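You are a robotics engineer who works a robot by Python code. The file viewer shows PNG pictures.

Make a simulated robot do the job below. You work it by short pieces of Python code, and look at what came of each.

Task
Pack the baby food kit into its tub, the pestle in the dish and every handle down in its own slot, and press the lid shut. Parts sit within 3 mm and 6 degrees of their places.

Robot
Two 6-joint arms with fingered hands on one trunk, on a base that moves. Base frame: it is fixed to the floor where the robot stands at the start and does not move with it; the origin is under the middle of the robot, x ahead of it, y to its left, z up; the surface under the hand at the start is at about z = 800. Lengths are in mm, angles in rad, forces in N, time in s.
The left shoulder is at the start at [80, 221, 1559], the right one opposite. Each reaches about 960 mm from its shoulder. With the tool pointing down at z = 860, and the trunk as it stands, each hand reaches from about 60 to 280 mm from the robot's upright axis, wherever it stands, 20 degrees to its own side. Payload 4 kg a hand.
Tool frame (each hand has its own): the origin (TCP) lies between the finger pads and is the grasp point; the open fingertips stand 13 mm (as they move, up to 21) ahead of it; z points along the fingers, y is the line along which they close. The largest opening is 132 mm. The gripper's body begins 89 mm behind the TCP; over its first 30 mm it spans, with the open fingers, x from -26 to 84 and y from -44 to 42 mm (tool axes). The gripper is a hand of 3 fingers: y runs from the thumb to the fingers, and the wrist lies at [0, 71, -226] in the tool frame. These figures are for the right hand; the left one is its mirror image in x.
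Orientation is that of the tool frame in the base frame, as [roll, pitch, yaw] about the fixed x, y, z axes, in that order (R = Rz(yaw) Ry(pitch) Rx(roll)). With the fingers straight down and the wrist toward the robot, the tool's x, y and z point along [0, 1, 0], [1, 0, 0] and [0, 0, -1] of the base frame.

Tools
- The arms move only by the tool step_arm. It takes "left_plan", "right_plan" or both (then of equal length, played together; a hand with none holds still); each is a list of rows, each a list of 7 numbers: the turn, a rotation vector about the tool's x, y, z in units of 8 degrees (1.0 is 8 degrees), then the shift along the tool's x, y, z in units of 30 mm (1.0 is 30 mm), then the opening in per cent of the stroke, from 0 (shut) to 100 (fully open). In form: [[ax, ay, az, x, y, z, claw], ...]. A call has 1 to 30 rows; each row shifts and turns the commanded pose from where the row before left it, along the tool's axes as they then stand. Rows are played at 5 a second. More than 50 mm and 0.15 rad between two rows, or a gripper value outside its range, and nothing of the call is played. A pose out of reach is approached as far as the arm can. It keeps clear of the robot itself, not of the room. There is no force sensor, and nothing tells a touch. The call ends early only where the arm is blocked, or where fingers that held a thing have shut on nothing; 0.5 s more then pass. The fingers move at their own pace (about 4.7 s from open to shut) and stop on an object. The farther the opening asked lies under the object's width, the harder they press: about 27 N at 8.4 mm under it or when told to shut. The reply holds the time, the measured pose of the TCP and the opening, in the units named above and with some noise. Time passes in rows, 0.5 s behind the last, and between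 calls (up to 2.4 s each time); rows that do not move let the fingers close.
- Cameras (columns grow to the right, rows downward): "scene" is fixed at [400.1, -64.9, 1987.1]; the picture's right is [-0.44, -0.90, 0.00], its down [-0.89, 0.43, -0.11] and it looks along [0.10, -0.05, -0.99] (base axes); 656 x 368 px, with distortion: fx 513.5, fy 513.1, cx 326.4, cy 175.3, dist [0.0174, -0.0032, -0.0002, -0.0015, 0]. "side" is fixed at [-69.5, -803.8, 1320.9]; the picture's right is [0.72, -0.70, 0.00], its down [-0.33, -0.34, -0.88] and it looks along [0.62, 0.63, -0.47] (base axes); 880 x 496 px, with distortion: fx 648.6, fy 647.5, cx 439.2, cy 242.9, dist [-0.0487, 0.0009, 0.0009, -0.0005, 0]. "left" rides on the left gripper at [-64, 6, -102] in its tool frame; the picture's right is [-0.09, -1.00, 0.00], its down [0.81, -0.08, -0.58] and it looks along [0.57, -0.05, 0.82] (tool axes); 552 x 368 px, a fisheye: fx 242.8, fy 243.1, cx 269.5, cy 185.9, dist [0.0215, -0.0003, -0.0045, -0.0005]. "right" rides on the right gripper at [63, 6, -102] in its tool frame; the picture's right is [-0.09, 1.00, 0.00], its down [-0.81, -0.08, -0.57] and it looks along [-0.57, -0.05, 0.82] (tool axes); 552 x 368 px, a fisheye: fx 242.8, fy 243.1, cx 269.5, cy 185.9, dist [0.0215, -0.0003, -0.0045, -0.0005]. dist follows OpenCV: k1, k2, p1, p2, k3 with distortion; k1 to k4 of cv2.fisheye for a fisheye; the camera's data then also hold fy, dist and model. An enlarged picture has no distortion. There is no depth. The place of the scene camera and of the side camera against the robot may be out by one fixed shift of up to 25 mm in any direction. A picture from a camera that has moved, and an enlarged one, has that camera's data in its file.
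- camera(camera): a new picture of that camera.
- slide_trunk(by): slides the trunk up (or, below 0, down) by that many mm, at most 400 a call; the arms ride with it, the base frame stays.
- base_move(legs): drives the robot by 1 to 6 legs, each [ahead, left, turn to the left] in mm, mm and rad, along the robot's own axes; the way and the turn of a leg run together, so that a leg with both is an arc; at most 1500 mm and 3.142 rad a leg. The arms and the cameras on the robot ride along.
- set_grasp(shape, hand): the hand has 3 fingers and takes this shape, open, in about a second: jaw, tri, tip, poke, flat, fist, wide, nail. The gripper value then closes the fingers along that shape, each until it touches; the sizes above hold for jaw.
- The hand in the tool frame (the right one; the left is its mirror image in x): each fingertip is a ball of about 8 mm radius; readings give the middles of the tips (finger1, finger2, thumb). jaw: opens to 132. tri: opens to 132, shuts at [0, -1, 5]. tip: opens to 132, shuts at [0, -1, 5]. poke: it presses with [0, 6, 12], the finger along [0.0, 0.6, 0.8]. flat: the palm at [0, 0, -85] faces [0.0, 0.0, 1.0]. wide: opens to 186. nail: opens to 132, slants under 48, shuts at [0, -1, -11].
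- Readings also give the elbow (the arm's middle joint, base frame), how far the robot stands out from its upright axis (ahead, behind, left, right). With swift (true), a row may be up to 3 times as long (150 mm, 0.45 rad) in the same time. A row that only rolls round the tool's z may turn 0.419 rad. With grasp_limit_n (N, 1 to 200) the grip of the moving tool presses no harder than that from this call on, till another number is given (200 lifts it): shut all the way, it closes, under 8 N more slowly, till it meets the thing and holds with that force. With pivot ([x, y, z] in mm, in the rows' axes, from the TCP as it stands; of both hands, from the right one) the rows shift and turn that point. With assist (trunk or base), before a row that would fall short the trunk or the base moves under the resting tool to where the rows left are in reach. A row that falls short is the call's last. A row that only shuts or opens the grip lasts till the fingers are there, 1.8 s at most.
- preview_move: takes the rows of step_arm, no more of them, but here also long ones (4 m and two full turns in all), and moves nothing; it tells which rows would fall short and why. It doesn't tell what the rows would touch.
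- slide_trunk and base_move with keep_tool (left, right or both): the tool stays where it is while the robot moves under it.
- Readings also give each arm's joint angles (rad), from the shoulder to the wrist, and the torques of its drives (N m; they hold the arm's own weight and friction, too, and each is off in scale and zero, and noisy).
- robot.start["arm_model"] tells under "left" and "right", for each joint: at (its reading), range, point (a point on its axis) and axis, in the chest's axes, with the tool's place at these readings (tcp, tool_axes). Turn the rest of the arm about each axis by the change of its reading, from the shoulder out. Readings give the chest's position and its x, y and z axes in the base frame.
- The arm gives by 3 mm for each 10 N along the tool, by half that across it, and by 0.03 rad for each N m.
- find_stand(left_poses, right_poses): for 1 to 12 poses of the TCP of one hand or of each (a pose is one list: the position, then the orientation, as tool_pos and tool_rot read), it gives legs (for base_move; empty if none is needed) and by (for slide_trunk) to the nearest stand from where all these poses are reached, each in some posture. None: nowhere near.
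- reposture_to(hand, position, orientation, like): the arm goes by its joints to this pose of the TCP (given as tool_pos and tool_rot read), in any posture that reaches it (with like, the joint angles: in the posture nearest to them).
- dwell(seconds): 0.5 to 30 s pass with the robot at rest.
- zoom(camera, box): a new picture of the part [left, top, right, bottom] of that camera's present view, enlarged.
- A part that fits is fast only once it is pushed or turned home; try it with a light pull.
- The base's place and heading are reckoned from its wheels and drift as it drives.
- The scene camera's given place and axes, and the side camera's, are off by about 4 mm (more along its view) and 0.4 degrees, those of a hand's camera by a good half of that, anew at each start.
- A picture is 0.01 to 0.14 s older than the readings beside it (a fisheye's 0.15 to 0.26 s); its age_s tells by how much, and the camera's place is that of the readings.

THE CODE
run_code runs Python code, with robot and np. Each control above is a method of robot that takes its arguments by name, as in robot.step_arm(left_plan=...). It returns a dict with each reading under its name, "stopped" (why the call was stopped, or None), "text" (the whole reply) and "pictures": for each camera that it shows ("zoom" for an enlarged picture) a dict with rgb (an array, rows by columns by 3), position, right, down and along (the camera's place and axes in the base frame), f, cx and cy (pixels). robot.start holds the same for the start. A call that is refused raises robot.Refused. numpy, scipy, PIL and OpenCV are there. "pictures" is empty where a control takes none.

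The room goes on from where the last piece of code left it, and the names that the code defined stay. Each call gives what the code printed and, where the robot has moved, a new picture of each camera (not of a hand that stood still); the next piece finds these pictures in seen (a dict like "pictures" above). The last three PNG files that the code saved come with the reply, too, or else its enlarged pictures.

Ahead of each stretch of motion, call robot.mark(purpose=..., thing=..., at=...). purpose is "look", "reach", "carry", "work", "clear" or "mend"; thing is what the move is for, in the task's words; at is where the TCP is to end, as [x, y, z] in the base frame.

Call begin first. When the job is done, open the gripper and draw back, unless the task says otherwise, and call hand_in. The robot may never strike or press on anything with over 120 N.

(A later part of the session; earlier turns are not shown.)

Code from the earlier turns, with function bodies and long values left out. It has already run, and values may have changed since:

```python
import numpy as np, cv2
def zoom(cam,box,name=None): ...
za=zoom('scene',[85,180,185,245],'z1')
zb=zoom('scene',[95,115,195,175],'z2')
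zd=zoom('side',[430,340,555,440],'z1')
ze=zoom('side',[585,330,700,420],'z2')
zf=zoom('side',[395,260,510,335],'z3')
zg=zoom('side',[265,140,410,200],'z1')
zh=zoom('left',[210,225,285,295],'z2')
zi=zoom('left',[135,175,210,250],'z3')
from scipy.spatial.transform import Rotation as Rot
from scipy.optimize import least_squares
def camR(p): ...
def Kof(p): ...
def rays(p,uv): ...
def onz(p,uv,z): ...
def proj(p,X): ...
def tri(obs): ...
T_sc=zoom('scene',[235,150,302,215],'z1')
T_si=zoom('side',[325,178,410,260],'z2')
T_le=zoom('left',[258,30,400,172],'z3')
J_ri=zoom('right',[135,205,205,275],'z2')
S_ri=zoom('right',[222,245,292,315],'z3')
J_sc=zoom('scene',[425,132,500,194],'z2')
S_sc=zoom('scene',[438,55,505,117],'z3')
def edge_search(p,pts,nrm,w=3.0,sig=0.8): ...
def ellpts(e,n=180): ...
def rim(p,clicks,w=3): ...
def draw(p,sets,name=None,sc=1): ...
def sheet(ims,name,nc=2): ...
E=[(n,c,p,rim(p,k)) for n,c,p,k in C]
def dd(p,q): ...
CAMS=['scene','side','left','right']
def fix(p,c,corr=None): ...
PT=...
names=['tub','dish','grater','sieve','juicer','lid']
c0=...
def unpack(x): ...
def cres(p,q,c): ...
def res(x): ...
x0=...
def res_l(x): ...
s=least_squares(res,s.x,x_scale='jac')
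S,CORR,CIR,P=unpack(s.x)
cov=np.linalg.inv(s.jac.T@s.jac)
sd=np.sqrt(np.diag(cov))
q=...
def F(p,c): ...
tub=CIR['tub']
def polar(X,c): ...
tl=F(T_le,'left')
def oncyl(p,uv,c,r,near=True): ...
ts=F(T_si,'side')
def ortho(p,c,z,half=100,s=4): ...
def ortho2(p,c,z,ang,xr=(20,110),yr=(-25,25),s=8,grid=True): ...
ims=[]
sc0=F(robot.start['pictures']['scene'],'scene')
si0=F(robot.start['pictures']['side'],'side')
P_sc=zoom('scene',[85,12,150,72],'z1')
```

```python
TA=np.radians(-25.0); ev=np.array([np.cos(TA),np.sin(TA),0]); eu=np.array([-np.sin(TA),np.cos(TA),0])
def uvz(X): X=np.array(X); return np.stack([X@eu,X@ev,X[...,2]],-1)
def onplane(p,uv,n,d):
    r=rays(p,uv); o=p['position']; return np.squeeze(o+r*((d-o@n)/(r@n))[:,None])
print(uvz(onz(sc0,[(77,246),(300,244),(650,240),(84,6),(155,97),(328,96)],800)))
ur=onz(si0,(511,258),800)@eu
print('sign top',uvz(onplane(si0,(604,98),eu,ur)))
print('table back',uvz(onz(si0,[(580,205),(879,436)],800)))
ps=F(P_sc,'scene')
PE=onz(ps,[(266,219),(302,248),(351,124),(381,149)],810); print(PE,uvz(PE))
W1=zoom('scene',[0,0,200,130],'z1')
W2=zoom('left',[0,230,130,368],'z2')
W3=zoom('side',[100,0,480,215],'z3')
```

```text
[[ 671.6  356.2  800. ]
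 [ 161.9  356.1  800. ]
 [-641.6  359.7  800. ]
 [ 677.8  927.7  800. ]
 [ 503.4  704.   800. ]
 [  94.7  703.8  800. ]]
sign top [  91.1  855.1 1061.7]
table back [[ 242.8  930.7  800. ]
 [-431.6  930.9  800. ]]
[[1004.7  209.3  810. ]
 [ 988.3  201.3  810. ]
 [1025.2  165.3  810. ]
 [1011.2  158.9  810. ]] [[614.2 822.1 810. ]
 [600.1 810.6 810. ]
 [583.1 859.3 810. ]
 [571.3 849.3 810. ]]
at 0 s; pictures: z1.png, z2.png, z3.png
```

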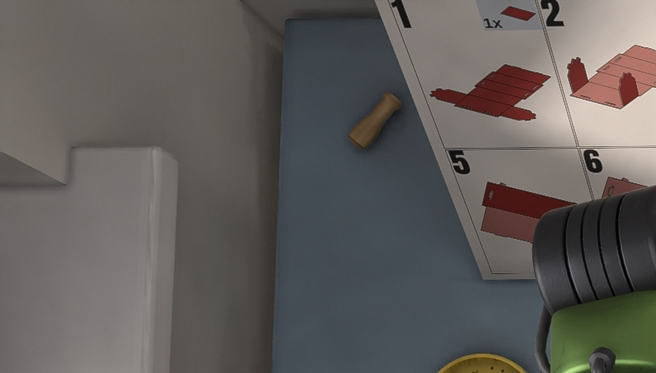

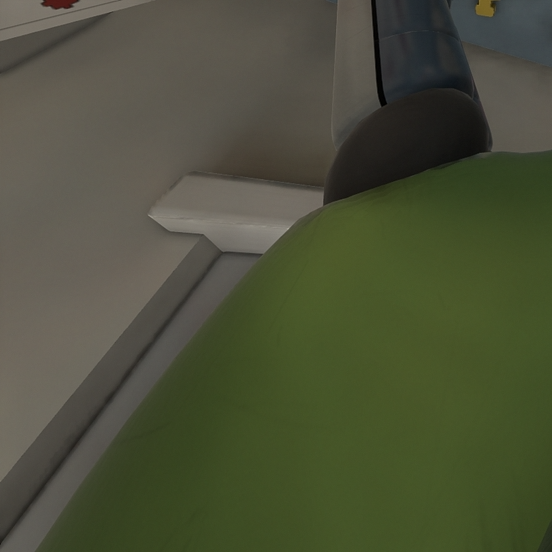

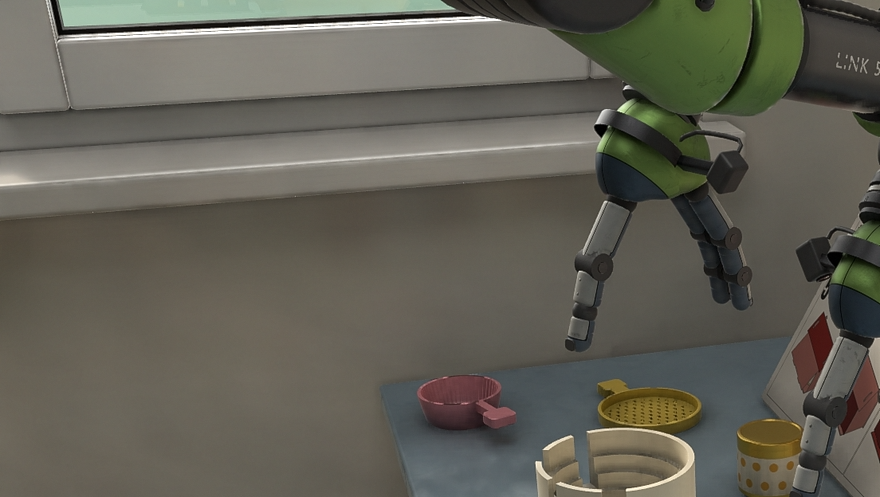

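```python
X,e=tri([(F(W1,'scene'),(157,149)),(F(W2,'left'),(148,214)),(F(W3,'side'),(745,134))]); print('sill',uvz(X),e)
X,e=tri([(F(W1,'scene'),(71,148)),(F(W2,'left'),(168,232))]); print('wall',uvz(X),e)
AM=robot.start['arm_model']; JI=[0,1,3,4,5,6]
def rod(a,t):
    K=np.array([[0,-a[2],a[1]],[a[2],0,-a[0]],[-a[1],a[0],0]]); return np.eye(3)+np.sin(t)*K+(1-np.cos(t))*K@K
AMn={h:dict(at=np.array(m['at']),pt=np.array(m['point']),ax=np.array([np.array(a)/max(np.linalg.norm(a),1e-9) for a in m['axis']]),tcp=np.array(m['tcp']),R=Rot.from_matrix(np.array(m['tool_axes']).T).as_matrix(),rg=np.array(m['range'])) for h,m in AM.items()}
def fk(h,q):
    m=AMn[h]; R=np.eye(3); t=np.zeros(3); pts=[]
    for k,j in enumerate(JI):
        pts.append(R@m['pt'][j]+t)
        Rj=rod(m['ax'][j],q[k]-m['at'][j]); t=t+R@(m['pt'][j]-Rj@m['pt'][j]); R=R@Rj
    return R@m['tcp']+t,R@m['R'],np.array(pts)
def Rpsi(psi):
    a=np.radians(psi); y=np.array([np.cos(a),np.sin(a),0]); z=np.array([0,0,-1.]); return np.c_[np.cross(y,z),y,z]
def ik(h,P,R,st,q0,nit=60):
    Rb=rod([0,0,1],st[2]); o=np.array([st[0],st[1],0])+Rb@[7,0,0]+[0,0,st[3]]
    Pc=Rb.T@(np.array(P)-o); Rc=Rb.T@R; rg=AMn[h]['rg'][JI]
    def f(q):
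        p,r,_=fk(h,q); return np.r_[p-Pc,200*Rot.from_matrix(r@Rc.T).as_rotvec()]
    s=least_squares(f,np.clip(q0,rg[:,0]+1e-3,rg[:,1]-1e-3),bounds=(rg[:,0],rg[:,1]),max_nfev=nit)
    q=s.x; return q,np.linalg.norm(s.fun),np.minimum(q-rg[:,0],rg[:,1]-q).min(),fk(h,q)[2]@Rb.T+o
def track(h,st,way,q0=None,n=8):
    q=np.array(AM[h]['at'])[JI] if q0 is None else q0; out=[]
    for i,(P,psi) in enumerate(way):
        w=0;mm=9
        if i==0:
            for a in np.linspace(0,psi,n): q,e,m,pts=ik(h,P,Rpsi(a),st,q)
            w=e;mm=m
        else:
            for t in np.linspace(0,1,n)[1:]:
                q,e,m,pts=ik(h,np.array(way[i-1][0])*(1-t)+np.array(P)*t,Rpsi(way[i-1][1]*(1-t)+psi*t),st,q); w=max(w,e); mm=min(mm,m)
        print(h,np.array(P).round(0),round(psi),'err',round(e,1),round(w,1),'marg',round(m,2),round(mm,2),np.round(q,2).tolist(),'elbow',uvz(pts[2]).round(0),'wrist',uvz(pts[4]).round(0))
    return q
def at(c,ang,r,z): a=np.radians(ang); return np.array([c[0]+r*np.cos(a),c[1]+r*np.sin(a),z])
pest=np.array([1007,184,818.])
for st in [(230,110,0,1400),(230,110,-.3,1400)]:
    print(st,uvz([st[0],st[1],0]))
    track('left',st,[(pest+[0,0,80],-154),(pest,-154),(at(CIR['dish'],0,0,900),-95),(at(CIR['dish'],0,0,822),-95),(at(CIR['dish'],-95,61,838),-95),(at(tub,180,61,940),-180),(at(tub,180,61,846),-180),
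      (at(CIR['grater'],80,66,940),-100),(at(CIR['grater'],80,66,823),-100),(at(tub,230,66,920),50),(at(tub,230,66,876),50)])
    track('right',st,[(at(CIR['sieve'],63,63,823),63),(at(tub,80,63,920),80),(at(tub,80,63,863),80),(at(CIR['juicer'],48,68,823),48),(at(tub,130,68,920),130),(at(tub,130,68,890),130),(at(CIR['lid'],0,0,855),90),(at(tub,0,0,960),90)])
```

```text
sill [ 647.5  734.9 1028.8] [0.6, 0.6, 1.0]
wall [ 704.3  733.6 1031.1] [0.9, 0.9]
(230, 110, 0, 1400) [196.9 162.    0. ]
left [1007.  184.  898.] -154 err 3.8 3.8 marg 0.0 0.0 [-0.28, 1.15, 0.03, -0.67, -0.77, -2.02] elbow [ 489.  496. 1285.] wrist [ 538.  796. 1123.]
left [1007.  184.  818.] -154 err 20.1 20.1 marg 0.18 0.0 [-0.27, 0.96, 0.21, -0.72, -0.68, -1.96] elbow [ 486.  466. 1216.] wrist [ 536.  762. 1048.]
left [615. 327. 900.] -95 err 203.3 203.3 marg 0.0 0.0 [-0.28, 0.89, 0.03, -0.74, -1.92, -1.29] elbow [ 480.  455. 1196.] wrist [519. 704. 962.]
left [615. 327. 822.] -95 err 170.5 198.9 marg 0.0 0.0 [-0.31, 0.79, 0.03, -0.73, -1.75, -1.15] elbow [ 471.  434. 1165.] wrist [500. 659. 907.]
left [610. 266. 838.] -95 err 168.8 170.5 marg 0.0 0.0 [-0.48, 0.82, 0.03, -0.68, -1.86, -1.04] elbow [ 421.  443. 1174.] wrist [412. 677. 922.]
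left [483.  -2. 940.] -180 err 197.9 201.9 marg 0.0 0.0 [-1.31, 1.03, 0.03, -0.75, -1.72, -1.72] elbow [ 170.  361. 1242.] wrist [ -47.  542. 1045.]
left [483.  -2. 846.] -180 err 164.3 193.5 marg 0.0 0.0 [-1.34, 0.9, 0.03, -0.78, -1.53, -1.55] elbow [ 183.  339. 1197.] wrist [-14. 497. 964.]
left [756. 268. 940.] -100 err 136.5 179.9 marg 0.0 0.0 [-0.31, 1.1, 0.03, -0.72, -1.81, -1.38] elbow [ 476.  491. 1266.] wrist [ 513.  784. 1088.]
left [756. 268. 823.] -100 err 98.2 131.7 marg 0.0 0.0 [-0.32, 0.94, 0.03, -0.72, -1.56, -1.21] elbow [ 469.  466. 1211.] wrist [499. 726. 988.]
left [501. -53. 920.] 50 err 159.2 159.2 marg 0.0 0.0 [-0.93, 1.06, 0.03, 0.74, -1.63, 1.66] elbow [ 270.  447. 1249.] wrist [ 136.  700. 1058.]
left [501. -53. 876.] 50 err 144.9 157.2 marg 0.0 0.0 [-0.92, 0.99, 0.03, 0.76, -1.54, 1.59] elbow [ 277.  439. 1228.] wrist [ 151.  682. 1019.]
right [ 573. -489.  823.] 63 err 0.0 0.0 marg 0.54 0.54 [0.82, 0.13, 1.59, -0.65, -1.47, -1.94] elbow [  -0.  410. 1034.] wrist [-130.  728. 1049.]
right [554.  60. 920.] 80 err 87.4 87.4 marg 0.0 0.0 [-0.67, -0.31, 2.24, -0.51, -2.01, -1.02] elbow [ -39.  294. 1032.] wrist [ 259.  444. 1116.]
right [554.  60. 863.] 80 err 64.7 84.2 marg 0.0 0.0 [-0.69, -0.26, 2.06, -0.49, -2.01, -0.94] elbow [ -23.  304. 1028.] wrist [ 286.  451. 1070.]
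right [ 436. -382.  823.] 48 err 0.0 52.8 marg 0.42 0.0 [0.91, -0.28, 2.01, -0.69, -1.59, -1.81] elbow [  63.  271. 1029.] wrist [ -94.  577. 1049.]
right [500.  50. 920.] 130 err 14.2 14.2 marg 0.0 0.0 [-0.96, -0.33, 2.33, -0.75, -2.01, -1.66] elbow [ -51.  315. 1033.] wrist [ 271.  372. 1141.]
right [500.  50. 890.] 130 err 3.0 12.6 marg 0.0 0.0 [-0.98, -0.32, 2.24, -0.75, -2.01, -1.59] elbow [ -47.  317. 1032.] wrist [ 283.  369. 1115.]
right [ 513. -243.  855.] 90 err 0.0 0.0 marg 0.33 0.02 [0.3, -0.46, 2.24, -0.66, -1.54, -1.93] elbow [  15.  198. 1047.] wrist [  60.  537. 1081.]
right [544.  -2. 960.] 90 err 70.4 70.4 marg 0.0 0.0 [-0.55, -0.39, 2.43, -0.65, -2.01, -1.4] elbow [ -56.  271. 1039.] wrist [ 212.  449. 1162.]
(230, 110, -0.3, 1400) [196.9 162.    0. ]
left [1007.  184.  898.] -154 err 48.0 48.0 marg 0.0 0.0 [0.04, 1.14, 0.03, -0.61, -0.9, -2.12] elbow [ 491.  564. 1280.] wrist [ 545.  861. 1115.]
left [1007.  184.  818.] -154 err 22.5 44.9 marg 0.0 0.0 [0.05, 1.02, 0.03, -0.73, -0.71, -1.96] elbow [ 489.  547. 1238.] wrist [ 540.  822. 1038.]
left [615. 327. 900.] -95 err 237.7 237.7 marg 0.0 0.0 [0.06, 0.81, 0.03, -0.78, -1.95, -1.3] elbow [ 486.  504. 1169.] wrist [531. 730. 913.]
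left [615. 327. 822.] -95 err 201.5 232.7 marg 0.0 0.0 [0.02, 0.71, 0.03, -0.77, -1.79, -1.14] elbow [ 471.  482. 1141.] wrist [504. 684. 864.]
left [610. 266. 838.] -95 err 201.5 202.2 marg 0.0 0.0 [-0.19, 0.73, 0.03, -0.69, -1.91, -1.01] elbow [ 414.  492. 1148.] wrist [404. 702. 876.]
left [483.  -2. 940.] -180 err 222.7 229.7 marg 0.0 0.0 [-1.18, 0.97, 0.03, -0.77, -1.86, -1.58] elbow [ 142.  379. 1220.] wrist [ -90.  514. 1004.]
left [483.  -2. 846.] -180 err 185.7 217.8 marg 0.0 0.0 [-1.22, 0.84, 0.03, -0.78, -1.68, -1.4] elbow [ 160.  357. 1178.] wrist [-50. 470. 929.]
left [756. 268. 940.] -100 err 176.5 212.9 marg 0.0 0.0 [0.02, 1.04, 0.03, -0.74, -1.88, -1.42] elbow [ 481.  551. 1245.] wrist [ 526.  831. 1049.]
left [756. 268. 823.] -100 err 134.2 171.0 marg 0.0 0.0 [-0.0, 0.88, 0.03, -0.74, -1.63, -1.23] elbow [ 470.  523. 1192.] wrist [504. 770. 954.]
left [501. -53. 920.] 50 err 194.7 194.7 marg 0.0 0.0 [-0.7, 1.0, 0.03, 0.75, -1.66, 1.73] elbow [ 247.  497. 1231.] wrist [ 100.  730. 1026.]
left [501. -53. 876.] 50 err 179.1 192.6 marg 0.0 0.0 [-0.69, 0.94, 0.03, 0.77, -1.57, 1.65] elbow [ 257.  490. 1210.] wrist [120. 713. 987.]
right [ 573. -489.  823.] 63 err 0.0 0.0 marg 0.49 0.49 [0.39, 0.24, 1.45, -0.68, -1.52, -1.82] elbow [ -42.  396. 1046.] wrist [-130.  728. 1049.]
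right [554.  60. 920.] 80 err 82.7 82.7 marg 0.0 0.0 [-0.91, -0.11, 2.06, -0.58, -2.01, -1.13] elbow [ -12.  273. 1024.] wrist [ 276.  437. 1115.]
right [554.  60. 863.] 80 err 58.7 79.4 marg 0.0 0.0 [-0.93, -0.06, 1.87, -0.55, -2.01, -1.04] elbow [   2.  281. 1024.] wrist [ 300.  447. 1069.]
right [ 436. -382.  823.] 48 err 0.0 51.4 marg 0.28 0.0 [0.41, -0.18, 1.93, -0.71, -1.72, -1.67] elbow [  -2.  246. 1025.] wrist [ -94.  577. 1049.]
right [500.  50. 920.] 130 err 0.0 0.5 marg 0.0 0.0 [-1.13, -0.13, 2.17, -0.78, -2.01, -1.8] elbow [ -21.  270. 1024.] wrist [ 286.  368. 1146.]
right [500.  50. 890.] 130 err 0.0 0.0 marg 0.07 0.01 [-1.13, -0.16, 2.11, -0.75, -1.94, -1.73] elbow [ -30.  267. 1024.] wrist [ 286.  368. 1116.]
right [ 513. -243.  855.] 90 err 0.0 0.0 marg 0.35 0.09 [-0.12, -0.28, 2.11, -0.69, -1.66, -1.87] elbow [ -27.  209. 1029.] wrist [  60.  537. 1081.]
right [544.  -2. 960.] 90 err 67.7 67.7 marg 0.0 0.0 [-0.82, -0.17, 2.25, -0.71, -2.01, -1.49] elbow [ -32.  258. 1025.] wrist [ 227.  441. 1159.]
at 0 s; pictures: none, as the robot has not moved
```

```python
for h in AMn: AMn[h]['rg'][3,0]=0.2
m=AMn['right']; L1=np.linalg.norm(m['pt'][3]-m['pt'][1]); L2=np.linalg.norm(m['pt'][5]-m['pt'][3])
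def el(v): return np.arctan2(v[2],v[0])
off=el(m['ax'][4])-el(m['pt'][5]-m['pt'][3]); bend0=el(m['pt'][5]-m['pt'][3])-el(m['pt'][3]-m['pt'][1])
print(L1,L2,off,m['at'][3]-bend0)
def quick(h,P,R,st):
    W=np.array(P)+R@[0,71,-226]; a7=R@[0,-.643,.766]
    Rb=rod([0,0,1],st[2]); Sh=np.array([st[0],st[1],st[3]])+Rb@[81,221 if h=='left' else -221,0]
    d=W-Sh; D=np.linalg.norm(d); r=np.hypot(d[0],d[1]); az=np.arctan2(d[1],d[0])
    if D>L1+L2-1: return (L1+L2-D)/100-.1,0
    b=np.arccos((L2**2+D**2-L1**2)/(2*L2*D)); e=np.arctan2(d[2],r)+b
    f=np.array([np.cos(az)*np.cos(e+off),np.sin(az)*np.cos(e+off),np.sin(e+off)])
    ez=W[2]-L2*np.sin(e)
    return min(2.007-np.arccos(f@a7),(L1+L2-D)/100-.1,1.8675-abs(az-st[2]),(r-120)/200,(ez-990)/100),ez
def tiltR(psi,t): return Rpsi(psi)@rod([0,1,0],np.radians(t))
print(tiltR(-157,6)@[0,0,-226])
pL=[(pest+[0,0,60],tiltR(-157,6)),(pest,tiltR(-157,6))]+[(P,Rpsi(a)) for P,a in [(at(CIR['dish'],0,0,880),-95),(at(CIR['dish'],0,0,822),-95),(at(CIR['dish'],-95,61,900),-95),(at(tub,180,61,940),-180),(at(tub,180,61,846),-180),
      (at(CIR['grater'],80,66,900),-100),(at(CIR['grater'],80,66,823),-100),(at(tub,230,66,920),50),(at(tub,230,66,876),50)]]
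def pR(o): return [(P,Rpsi(a)) for P,a in [(at(CIR['sieve'],63,63,823),63+o),(at(CIR['sieve'],63,63,900),63+o),(at(tub,80,63,920),80+o),(at(tub,80,63,863),80+o),(at(CIR['juicer'],48,68,823),48+o),(at(CIR['juicer'],48,68,900),48+o),(at(tub,130,68,920),130+o),(at(tub,130,68,890),130+o),(at(CIR['lid'],0,0,855),120+o*4/3),(at(tub,0,0,960),120+o*4/3)]]
import itertools
for o in (0,-180):
    best=[]
    for x,y,th in itertools.product(range(180,381,40),range(-40,281,40),(-.45,-.3,-.15,0,.15,.3,.45)):
        if np.array([x,y,0])@ev>250: continue
        for zt in (1400,1450,1500,1559):
            st=(x,y,th,zt); a=min(quick('left',P,R,st)[0] for P,R in pL[:2])
            if a<0: continue
            a=min(quick('left',P,R,st)[0] for P,R in pL); b=min(quick('right',P,R,st)[0] for P,R in pR(o))
            best.append((round(min(a,b),2),round(a,2),round(b,2),st))
    best.sort(reverse=True); print(o,*best[:8],sep='\n')
```

```text
376.89312808805624 344.12688067048765 0.1107257521856212 0.21178819776526364
[ -9.2  21.7 224.8]
0
(np.float64(-0.02), np.float64(-0.0), np.float64(-0.02), (340, 200, -0.45, 1559))
(np.float64(-0.04), np.float64(0.02), np.float64(-0.04), (300, 160, -0.45, 1559))
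(np.float64(-0.08), np.float64(0.09), np.float64(-0.08), (300, 120, -0.45, 1559))
(np.float64(-0.08), np.float64(0.0), np.float64(-0.08), (340, 160, -0.45, 1559))
(np.float64(-0.1), np.float64(0.1), np.float64(-0.1), (300, 80, -0.45, 1559))
(np.float64(-0.1), np.float64(-0.05), np.float64(-0.1), (260, 200, -0.45, 1500))
(np.float64(-0.11), np.float64(0.06), np.float64(-0.11), (340, 160, -0.3, 1559))
(np.float64(-0.11), np.float64(-0.11), np.float64(-0.01), (380, 240, -0.3, 1559))
-180
(np.float64(0.16), np.float64(0.23), np.float64(0.16), (260, 0, -0.45, 1500))
(np.float64(0.14), np.float64(0.26), np.float64(0.14), (260, 40, -0.45, 1500))
(np.float64(0.13), np.float64(0.24), np.float64(0.13), (260, 80, -0.45, 1500))
(np.float64(0.11), np.float64(0.24), np.float64(0.11), (220, 0, -0.45, 1450))
(np.float64(0.11), np.float64(0.11), np.float64(0.11), (260, 0, -0.3, 1500))
(np.float64(0.1), np.float64(0.1), np.float64(0.12), (300, 80, -0.45, 1559))
(np.float64(0.09), np.float64(0.1), np.float64(0.09), (260, 40, -0.3, 1500))
(np.float64(0.08), np.float64(0.1), np.float64(0.08), (220, -40, -0.3, 1450))
at 0 s; pictures: none, as the robot has not moved
```

```python
from scipy.spatial.transform import Slerp
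LAST=robot.start
def pose(h,r=None):
    r=r or LAST; return np.array(r[h+'_tool_pos'],float),Rot.from_euler('xyz',r[h+'_tool_rot']).as_matrix()
CMD={'left':[np.array([600.,10,986]),Rpsi(0),132.],'right':[np.array([600.,-221,943]),Rpsi(0),132.]}
def psi_of(R): return np.degrees(np.arctan2(R[1,1],R[0,1]))
def path(h,way,v=40,w=0.135,n=None,blend=25,acc=3):
    # way: list of (P,R,opening); dense polyline, rounded corners, trapezoid speed
    W=[tuple(CMD[h])]+[(np.array(P,float),R,g) for P,R,g in way]
    d=[max(np.linalg.norm(b[0]-a[0])/v,Rot.from_matrix(a[1].T@b[1]).magnitude()/w,1e-3) for a,b in zip(W,W[1:])]
    T=np.r_[0,np.cumsum(d)]; sl=Slerp(T,Rot.from_matrix([x[1] for x in W])); PP=np.array([x[0] for x in W])
    def lin(t): return np.array([np.interp(t,T,PP[:,k]) for k in range(3)])
    def pos(t):
        for i in range(1,len(T)-1):
            la=max(np.linalg.norm(PP[i]-PP[i-1]),1e-6); lb=max(np.linalg.norm(PP[i+1]-PP[i]),1e-6)
            a=d[i-1]*min(.5,blend/la); b=d[i]*min(.5,blend/lb)
            if T[i]-a<t<T[i]+b:
                s=(t-T[i]+a)/(a+b); return (1-s)**2*lin(T[i]-a)+2*s*(1-s)*PP[i]+s*s*lin(T[i]+b)
        return lin(t)
    def prof(N): return np.minimum(1,np.minimum(np.arange(1,N+1),np.arange(N,0,-1))/acc)
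    N=1
    while prof(N).sum()<T[-1]: N+=1
    if n: assert n>=N,(n,N); N=n
    ts=np.minimum(np.cumsum(prof(N))/prof(N).sum()*T[-1],T[-1])
    return [(pos(t),sl(t).as_matrix(),float(np.interp(t,T,[x[2] for x in W]))) for t in ts]
def rows(h,poses):
    P,R,g=CMD[h]; out=[]
    for P2,R2,g2 in poses:
        out.append(list(np.degrees(Rot.from_matrix(R.T@R2).as_rotvec())/8)+list(R.T@(P2-P)/30)+[float(np.clip(g2/1.32,0,100))]); P,R=P2,R2
    return [[float(x) for x in r] for r in out]
def report(h):
    P,R=pose(h); print(h,'pos',P,'psi',round(psi_of(R),2),'dP',P-CMD[h][0],'dR',np.degrees(Rot.from_matrix(R@CMD[h][1].T).as_rotvec()).round(2).tolist(),'w',LAST[h+'_gripper_width'],LAST[h+'_fingertips'],'\n  q',LAST[h+'_joint angles'],'tq',LAST[h+'_joint torques'])
def play(left=None,right=None,**kw):
    global LAST
    pl={h:p for h,p in (('left',left),('right',right)) if p}
    n=max(len(p) for p in pl.values())
    for h in pl: pl[h]=list(pl[h])+[pl[h][-1]]*(n-len(pl[h]))
    for i in range(0,n,30):
        LAST=robot.step_arm(**{h+'_plan':rows(h,p[i:i+30]) for h,p in pl.items()},**kw)
        for h,p in pl.items(): CMD[h]=list(p[i:i+30][-1])
        if LAST['stopped']: print('STOPPED',LAST['stopped']); print(LAST['text']); break
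    for h in pl: report(h)
    print('t',LAST['time_s'],'chest',LAST['chest position'],LAST['robot x, y, heading'])
    return LAST
def prev(left=None,right=None):
    pl={h:p for h,p in (('left',left),('right',right)) if p}
    print([len(p) for p in pl.values()],robot.preview_move(**{h+'_plan':rows(h,p if len(p)<=30 else p[::-1][::2][::-1]) for h,p in pl.items()})['text'])
pl=path('left',[((430,330,990),Rpsi(-125),45)],n=22); pr=path('right',[((490,-338,935),Rpsi(-92),62)],n=22)
st0=(0,0,0,1559)
print([round(quick('left',P,R,st0)[0],2) for P,R,g in pl]); print([round(quick('right',P,R,st0)[0],2) for P,R,g in pr])
prev(pl,pr)
Z=zoom('right',[0,60,130,300],'z1')
Z=zoom('scene',[270,250,450,368],'z2')
```

```text
[np.float64(-0.02), np.float64(-0.05), np.float64(-0.12), np.float64(-0.18), np.float64(-0.21), np.float64(-0.23), np.float64(-0.23), np.float64(-0.22), np.float64(-0.2), np.float64(-0.16), np.float64(-0.11), np.float64(-0.05), np.float64(0.02), np.float64(0.09), np.float64(0.17), np.float64(0.26), np.float64(0.35), np.float64(0.44), np.float64(0.54), np.float64(0.63), np.float64(0.69), np.float64(0.72)]
[np.float64(-0.0), np.float64(-0.02), np.float64(-0.04), np.float64(-0.05), np.float64(-0.06), np.float64(-0.07), np.float64(-0.07), np.float64(-0.07), np.float64(-0.07), np.float64(-0.06), np.float64(-0.05), np.float64(-0.04), np.float64(-0.02), np.float64(-0.0), np.float64(0.02), np.float64(0.04), np.float64(0.07), np.float64(0.09), np.float64(0.12), np.float64(0.15), np.float64(0.17), np.float64(0.18)]
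[22, 22] left hand would fall short: row 2, 3, 4, 5, 6, 7, 8, 9, 10, 11, 12, 13, 14, 15, 16, 17, 18, 19, 20, 21 (row 2: joint 5 at its end (1 is at the shoulder); short by 12.0 mm and 0.07 rad; another posture of the arm reaches the last pose; with assist the robot looks for a place from which the rows are in reach)
right hand would fall short: row 2, 3, 4, 5, 7, 9 (row 2: joint 5 at its end (1 is at the shoulder); short by 6.0 mm and 0.052 rad; another posture of the arm reaches the last pose; with assist the robot looks for a place from which the rows are in reach)
left fingertips at the last pose, as now bent (base frame): [[375.0, 277.0, 986.0], [395.0, 263.0, 986.0], [470.0, 392.0, 987.0]]
right fingertips at the last pose, as now bent (base frame): [[498.0, -412.0, 931.0], [474.0, -411.0, 931.0], [491.0, -263.0, 932.0]]
at 0 s; pictures: scene, side, z1.png, z2.png
```

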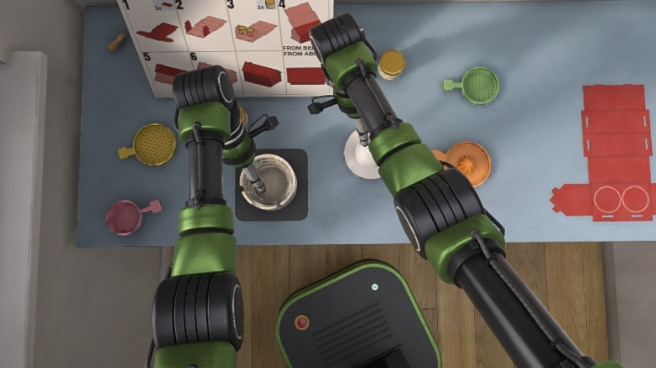

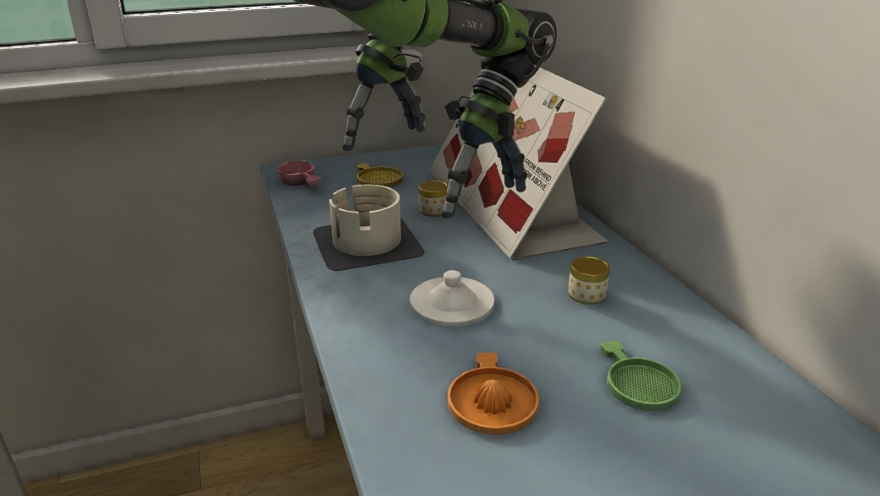

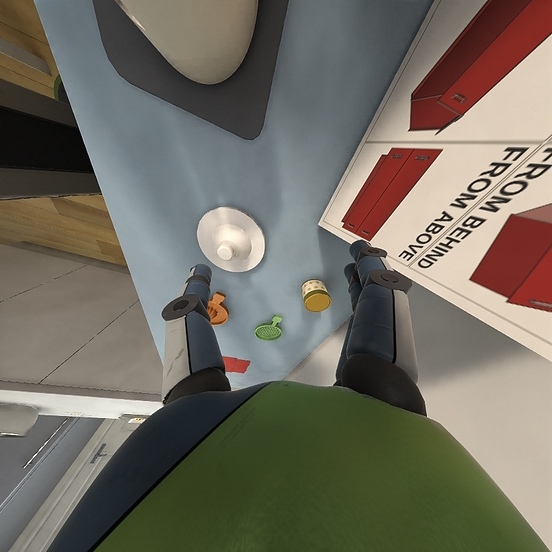

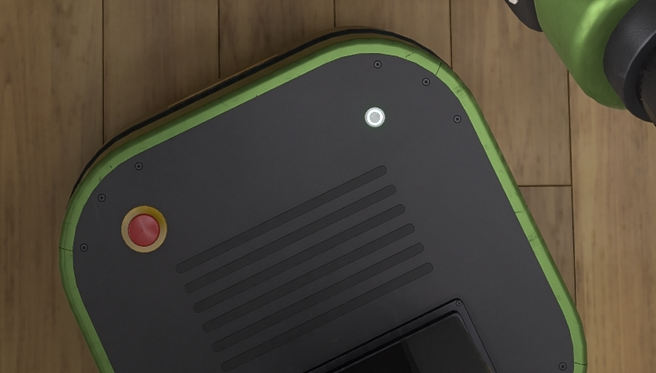

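```python
def lean(h,poses,amp,st,pw=0.7):
    Sh=np.array([st[0],st[1],0])+rod([0,0,1],st[2])@[81,221 if h=='left' else -221,0]; out=[]
    for i,(P,R,g) in enumerate(poses):
        d=P-Sh; d[2]=0; d/=np.linalg.norm(d); s=np.sin(np.pi*((i+1)/len(poses))**pw)**1.5 if i<len(poses)-1 else 0
        out.append((P,rod(np.cross(d,[0,0,1]),amp*s)@R,g))
    return out
pl=lean('left',path('left',[((450,330,965),Rpsi(-125),45)],n=22),0.2,st0); pr=lean('right',path('right',[((490,-338,935),Rpsi(-92),62)],n=22),0.11,st0)
print([round(float(quick('left',P,R,st0)[0]),2) for P,R,g in pl]); print([round(float(quick('right',P,R,st0)[0]),2) for P,R,g in pr])
print(max(np.linalg.norm(r[:3]) for r in rows('left',pl))*np.radians(8))
prev(pl,pr)
```

```text
[-0.02, -0.06, -0.1, -0.13, -0.13, -0.13, -0.11, -0.09, -0.05, -0.01, 0.03, 0.09, 0.15, 0.22, 0.29, 0.37, 0.45, 0.53, 0.62, 0.7, 0.76, 0.78]
[-0.01, -0.03, -0.04, -0.05, -0.05, -0.05, -0.04, -0.04, -0.03, -0.02, -0.01, 0.0, 0.02, 0.03, 0.05, 0.07, 0.09, 0.11, 0.13, 0.15, 0.17, 0.18]
0.11481281277476273
[22, 22] left hand would fall short: row 1, 2, 3, 4, 5, 6, 7, 8, 9, 10, 11, 12, 13, 14, 15, 16, 17, 18, 19, 20, 21 (row 1: joint 5 at its end (1 is at the shoulder); short by 3.0 mm and 0.017 rad; another posture of the arm reaches the last pose; with assist the robot looks for a place from which the rows are in reach)
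right hand would fall short: row 2, 3, 4, 5, 7 (row 2: joint 5 at its end (1 is at the shoulder); short by 4.0 mm and 0.035 rad; another posture of the arm reaches the last pose; with assist the robot looks for a place from which the rows are in reach)
left fingertips at the last pose, as now bent (base frame): [[395.0, 276.0, 961.0], [415.0, 263.0, 961.0], [490.0, 391.0, 962.0]]
right fingertips at the last pose, as now bent (base frame): [[498.0, -412.0, 931.0], [474.0, -411.0, 931.0], [491.0, -263.0, 932.0]]
at 0 s; pictures: scene, side
```

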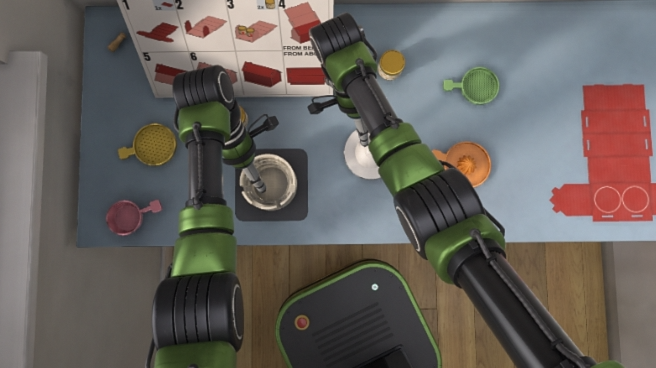

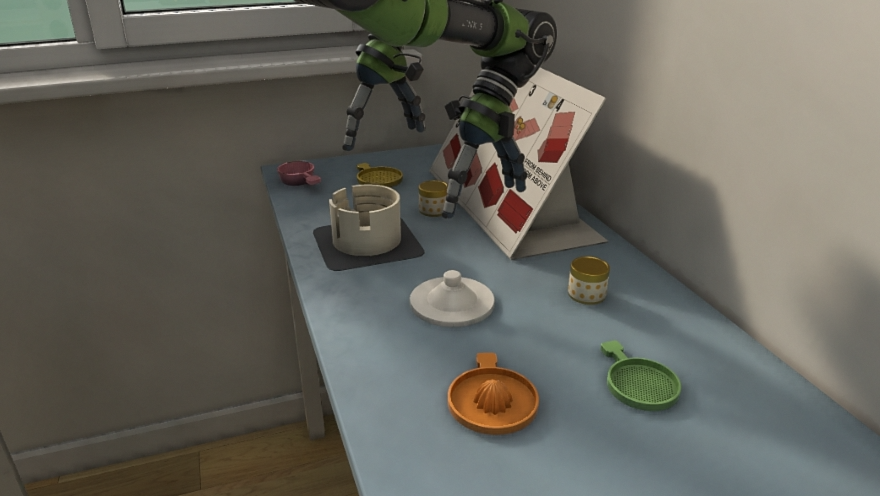

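```python
def prev(left=None,right=None):
    pl={h:p for h,p in (('left',left),('right',right)) if p}
    n=max(len(p) for p in pl.values())
    for h in pl: pl[h]=list(pl[h])+[pl[h][-1]]*(n-len(pl[h]))
    t=robot.preview_move(**{h+'_plan':rows(h,p if len(p)<=30 else p[::-1][::2][::-1]) for h,p in pl.items()})['text']
    print(n,t); return 'fall short' not in t
pl=path('left',[((655,160,965),Rpsi(-62),85),((480,330,965),Rpsi(-125),45)],n=22,blend=200); pr=path('right',[((630,-270,935),Rpsi(-46),95),((500,-338,935),Rpsi(-92),62)],n=22,blend=200)
print([round(float(quick('left',P,R,st0)[0]),2) for P,R,g in pl]); print([round(float(quick('right',P,R,st0)[0]),2) for P,R,g in pr])
prev(pl,pr)
```

```text
[-0.06, -0.08, -0.11, -0.13, -0.14, -0.15, -0.13, -0.1, -0.03, 0.06, 0.15, 0.17, 0.21, 0.26, 0.31, 0.37, 0.44, 0.52, 0.6, 0.69, 0.75, 0.77]
[0.01, 0.01, -0.02, -0.04, -0.06, -0.08, -0.09, -0.09, -0.07, -0.03, 0.02, 0.09, 0.13, 0.13, 0.13, 0.13, 0.13, 0.14, 0.16, 0.17, 0.19, 0.19]
22 left hand would fall short: row 6 (row 6: the arm is stretched; short by 13.0 mm and 0.087 rad; another posture of the arm reaches the last pose; with assist the robot looks for a place from which the rows are in reach)
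left fingertips at the last pose, as now bent (base frame): [[425.0, 276.0, 962.0], [445.0, 263.0, 962.0], [520.0, 392.0, 963.0]]
right fingertips at the last pose, as now bent (base frame): [[508.0, -412.0, 931.0], [484.0, -411.0, 931.0], [501.0, -263.0, 932.0]]
at 0 s; pictures: scene, side
```

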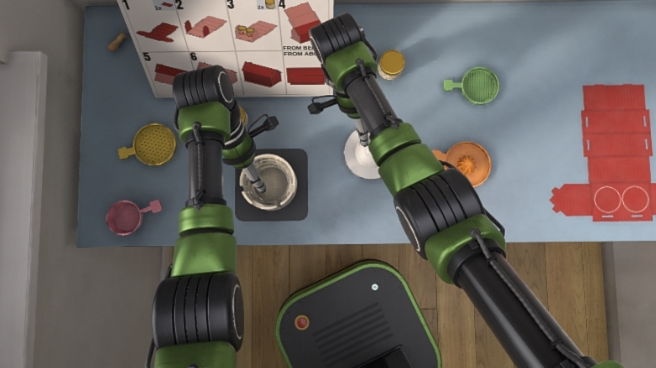

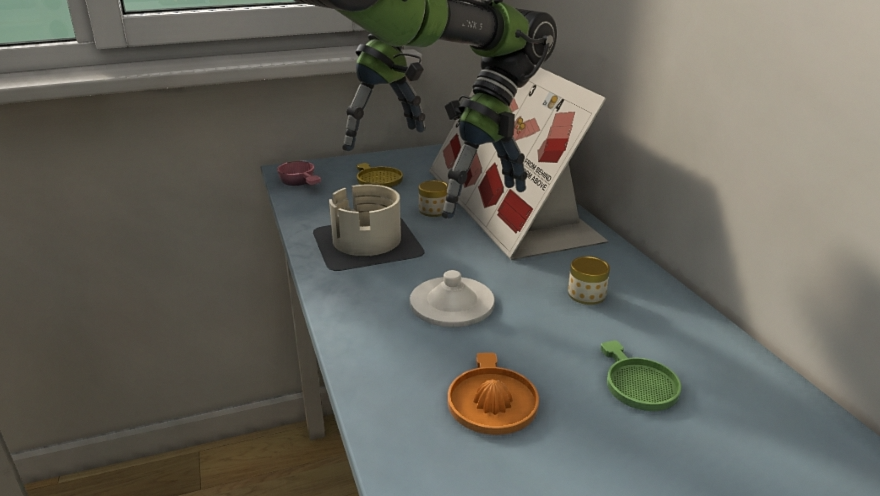

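```python
pl=path('left',[((640,160,975),Rpsi(-62),85),((440,350,985),Rpsi(-125),45)],n=22,blend=200)
if prev(pl,pr):
    robot.mark(purpose='reach',thing='pestle',at=[1007,184,818])
    r=play(pl,pr)
    print(r['text'])
```

```text
22 every row is in reach
left fingertips at the last pose, as now bent (base frame): [[385.0, 296.0, 982.0], [405.0, 283.0, 982.0], [481.0, 412.0, 983.0]]
right fingertips at the last pose, as now bent (base frame): [[508.0, -412.0, 931.0], [484.0, -411.0, 931.0], [501.0, -263.0, 932.0]]
left pos [438.4 350.1 986.7] psi -124.89 dP [-1.6  0.1  1.7] dR [0.41, 0.13, 0.11] w 45.4 [[-11.4, 29.7, 5.1], [11.8, 30.2, 5.6], [0.0, -30.9, 3.3]] 
  q [0.22, -0.15, 0.0, 1.92, -0.482, -1.25, -2.37] tq [0.97, 5.31, -1.34, 7.55, -0.35, -0.1, -0.02]
right pos [ 498.  -338.9  937.1] psi -91.83 dP [-2.  -0.9  2.1] dR [0.14, -0.12, 0.17] w 61.4 [[12.3, 39.1, 5.0], [-11.7, 38.9, 5.2], [-0.1, -40.4, 3.8]] 
  q [0.428, 0.202, 0.0, 1.375, 0.663, -1.824, 1.265] tq [-0.13, 11.66, 1.33, 5.0, 0.61, -0.31, 0.0]
t 5.8 chest [2.2, -0.9, 1558.6] [-1.8, -1.4, -0.002]
time_s: 5.8
left_tool_pos: [438.4, 350.1, 986.7]
left_tool_rot: [-3.137, 0.006, -0.609]
left_gripper_width: 45.4
left_shape: jaw
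left_fingertips: [[-11.4, 29.7, 5.1], [11.8, 30.2, 5.6], [0.0, -30.9, 3.3]]
left_joint angles: [0.22, -0.15, 0.0, 1.92, -0.482, -1.25, -2.37]
left_joint torques: [0.97, 5.31, -1.34, 7.55, -0.35, -0.1, -0.02]
left_elbow: [59.0, 216.2, 1181.9]
right_tool_pos: [498.0, -338.9, 937.1]
right_tool_rot: [-3.139, -0.002, -0.032]
right_gripper_width: 61.4
right_shape: jaw
right_fingertips: [[12.3, 39.1, 5.0], [-11.7, 38.9, 5.2], [-0.1, -40.4, 3.8]]
right_joint angles: [0.428, 0.202, 0.0, 1.375, 0.663, -1.824, 1.265]
right_joint torques: [-0.13, 11.66, 1.33, 5.0, 0.61, -0.31, 0.0]
right_elbow: [183.9, -267.6, 1195.4]
left joints allow a turn about the tool's z of: [0.524, -1.222]
right joints allow a turn about the tool's z of: [1.571, -0.349]
trunk travel left (down, up): [-811.0, 29.0]
robot x, y, heading: [-1.8, -1.4, -0.002]
stands out: [587.0, 290.0, 414.0, 473.0]
chest position: [2.2, -0.9, 1558.6]
chest axes: [[1.0, 0.0, -0.0018], [0.0, 1.0, 0.0002], [0.0018, -0.0002, 1.0]]
at 6 s; pictures: scene, right, left, side
```

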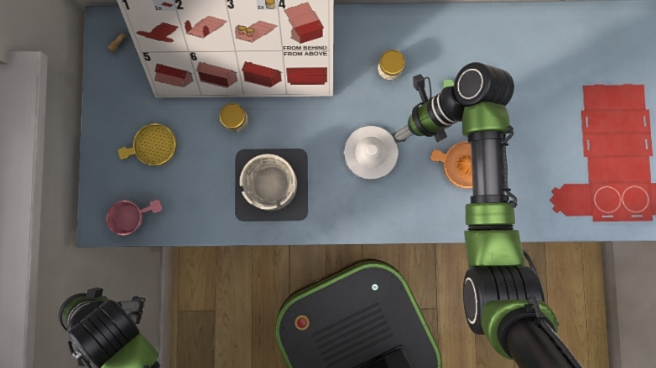

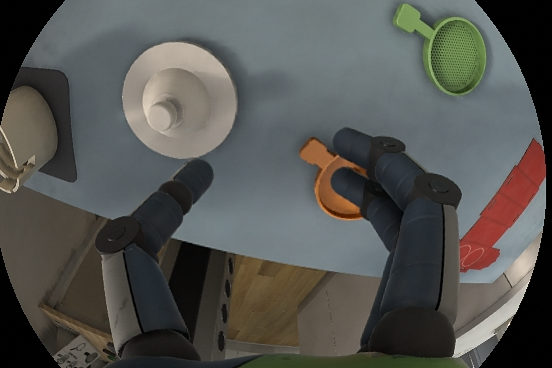

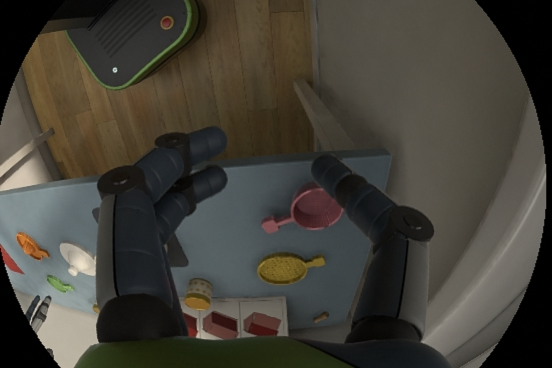

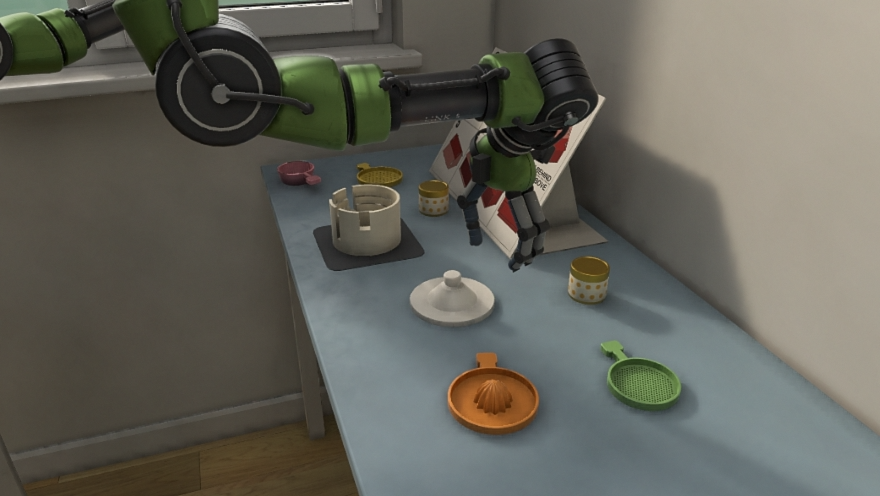

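```python
R1=LAST
FL=zoom('left',[100,60,440,340],'z1')
FS=zoom('side',[440,170,570,280],'z2')
L_ri2=zoom('right',[115,35,245,165]); S_ri2=zoom('right',[388,0,492,104]); D_le2=zoom('left',[255,165,350,255]); G_le2=zoom('left',[250,230,332,310])
T_sc2=zoom('scene',[235,150,302,215]); L_sc2=zoom('scene',[338,120,403,185])
sheet([p['rgb'] for p in (L_ri2,S_ri2,D_le2,G_le2,T_sc2,L_sc2)],'z3')
def totool(h,r,X): P,R=pose(h,r); return (np.array(X)-P)@R
def ontoolx(h,r,p,uv,x):
    P,R=pose(h,r); return totool(h,r,onplane(F(p,h),uv,R[:,0],P@R[:,0]+x))
pL_=seen['left']; pR_=seen['right']
print('w45 thumb tip,knuckle',ontoolx('left',R1,pL_,(326,169),0),ontoolx('left',R1,pL_,(412,222),-11))
print('w45 finger tip,dist,knuckle',ontoolx('left',R1,pL_,(212,142),-12),ontoolx('left',R1,pL_,(171,139),-21),ontoolx('left',R1,pL_,(120,179),-23))
print('w61 thumb',ontoolx('right',R1,pR_,(199,173),0),ontoolx('right',R1,pR_,(117,233),11),'finger',ontoolx('right',R1,pR_,(348,142),12),ontoolx('right',R1,pR_,(388,144),21),ontoolx('right',R1,pR_,(440,187),23))
p0=robot.start['pictures']['right']
print('w132 thumb',ontoolx('right',robot.start,p0,(141,180),0),ontoolx('right',robot.start,p0,(116,234),11),'finger',ontoolx('right',robot.start,p0,(409,141),12),ontoolx('right',robot.start,p0,(427,147),21),ontoolx('right',robot.start,p0,(447,189),23))
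```

```text
w45 thumb tip,knuckle [ -0.  -30.2  10.1] [-11.  -53.4 -43.5]
w45 finger tip,dist,knuckle [-12.   32.    8.1] [-21.   47.   -9.6] [-23.   52.8 -45.2]
w61 thumb [  0.  -38.6   6.2] [ 11.  -55.4 -48.3] finger [12.  38.5  4.5] [ 21.   48.9 -17.2] [ 23.   52.5 -50.2]
w132 thumb [ -0.  -73.5   4.1] [ 11.  -54.4 -49.3] finger [12.  71.3  1.9] [ 21.   65.1 -22.2] [ 23.   53.5 -52.4]
at 6 s; pictures: z1.png, z2.png, z3.png
```

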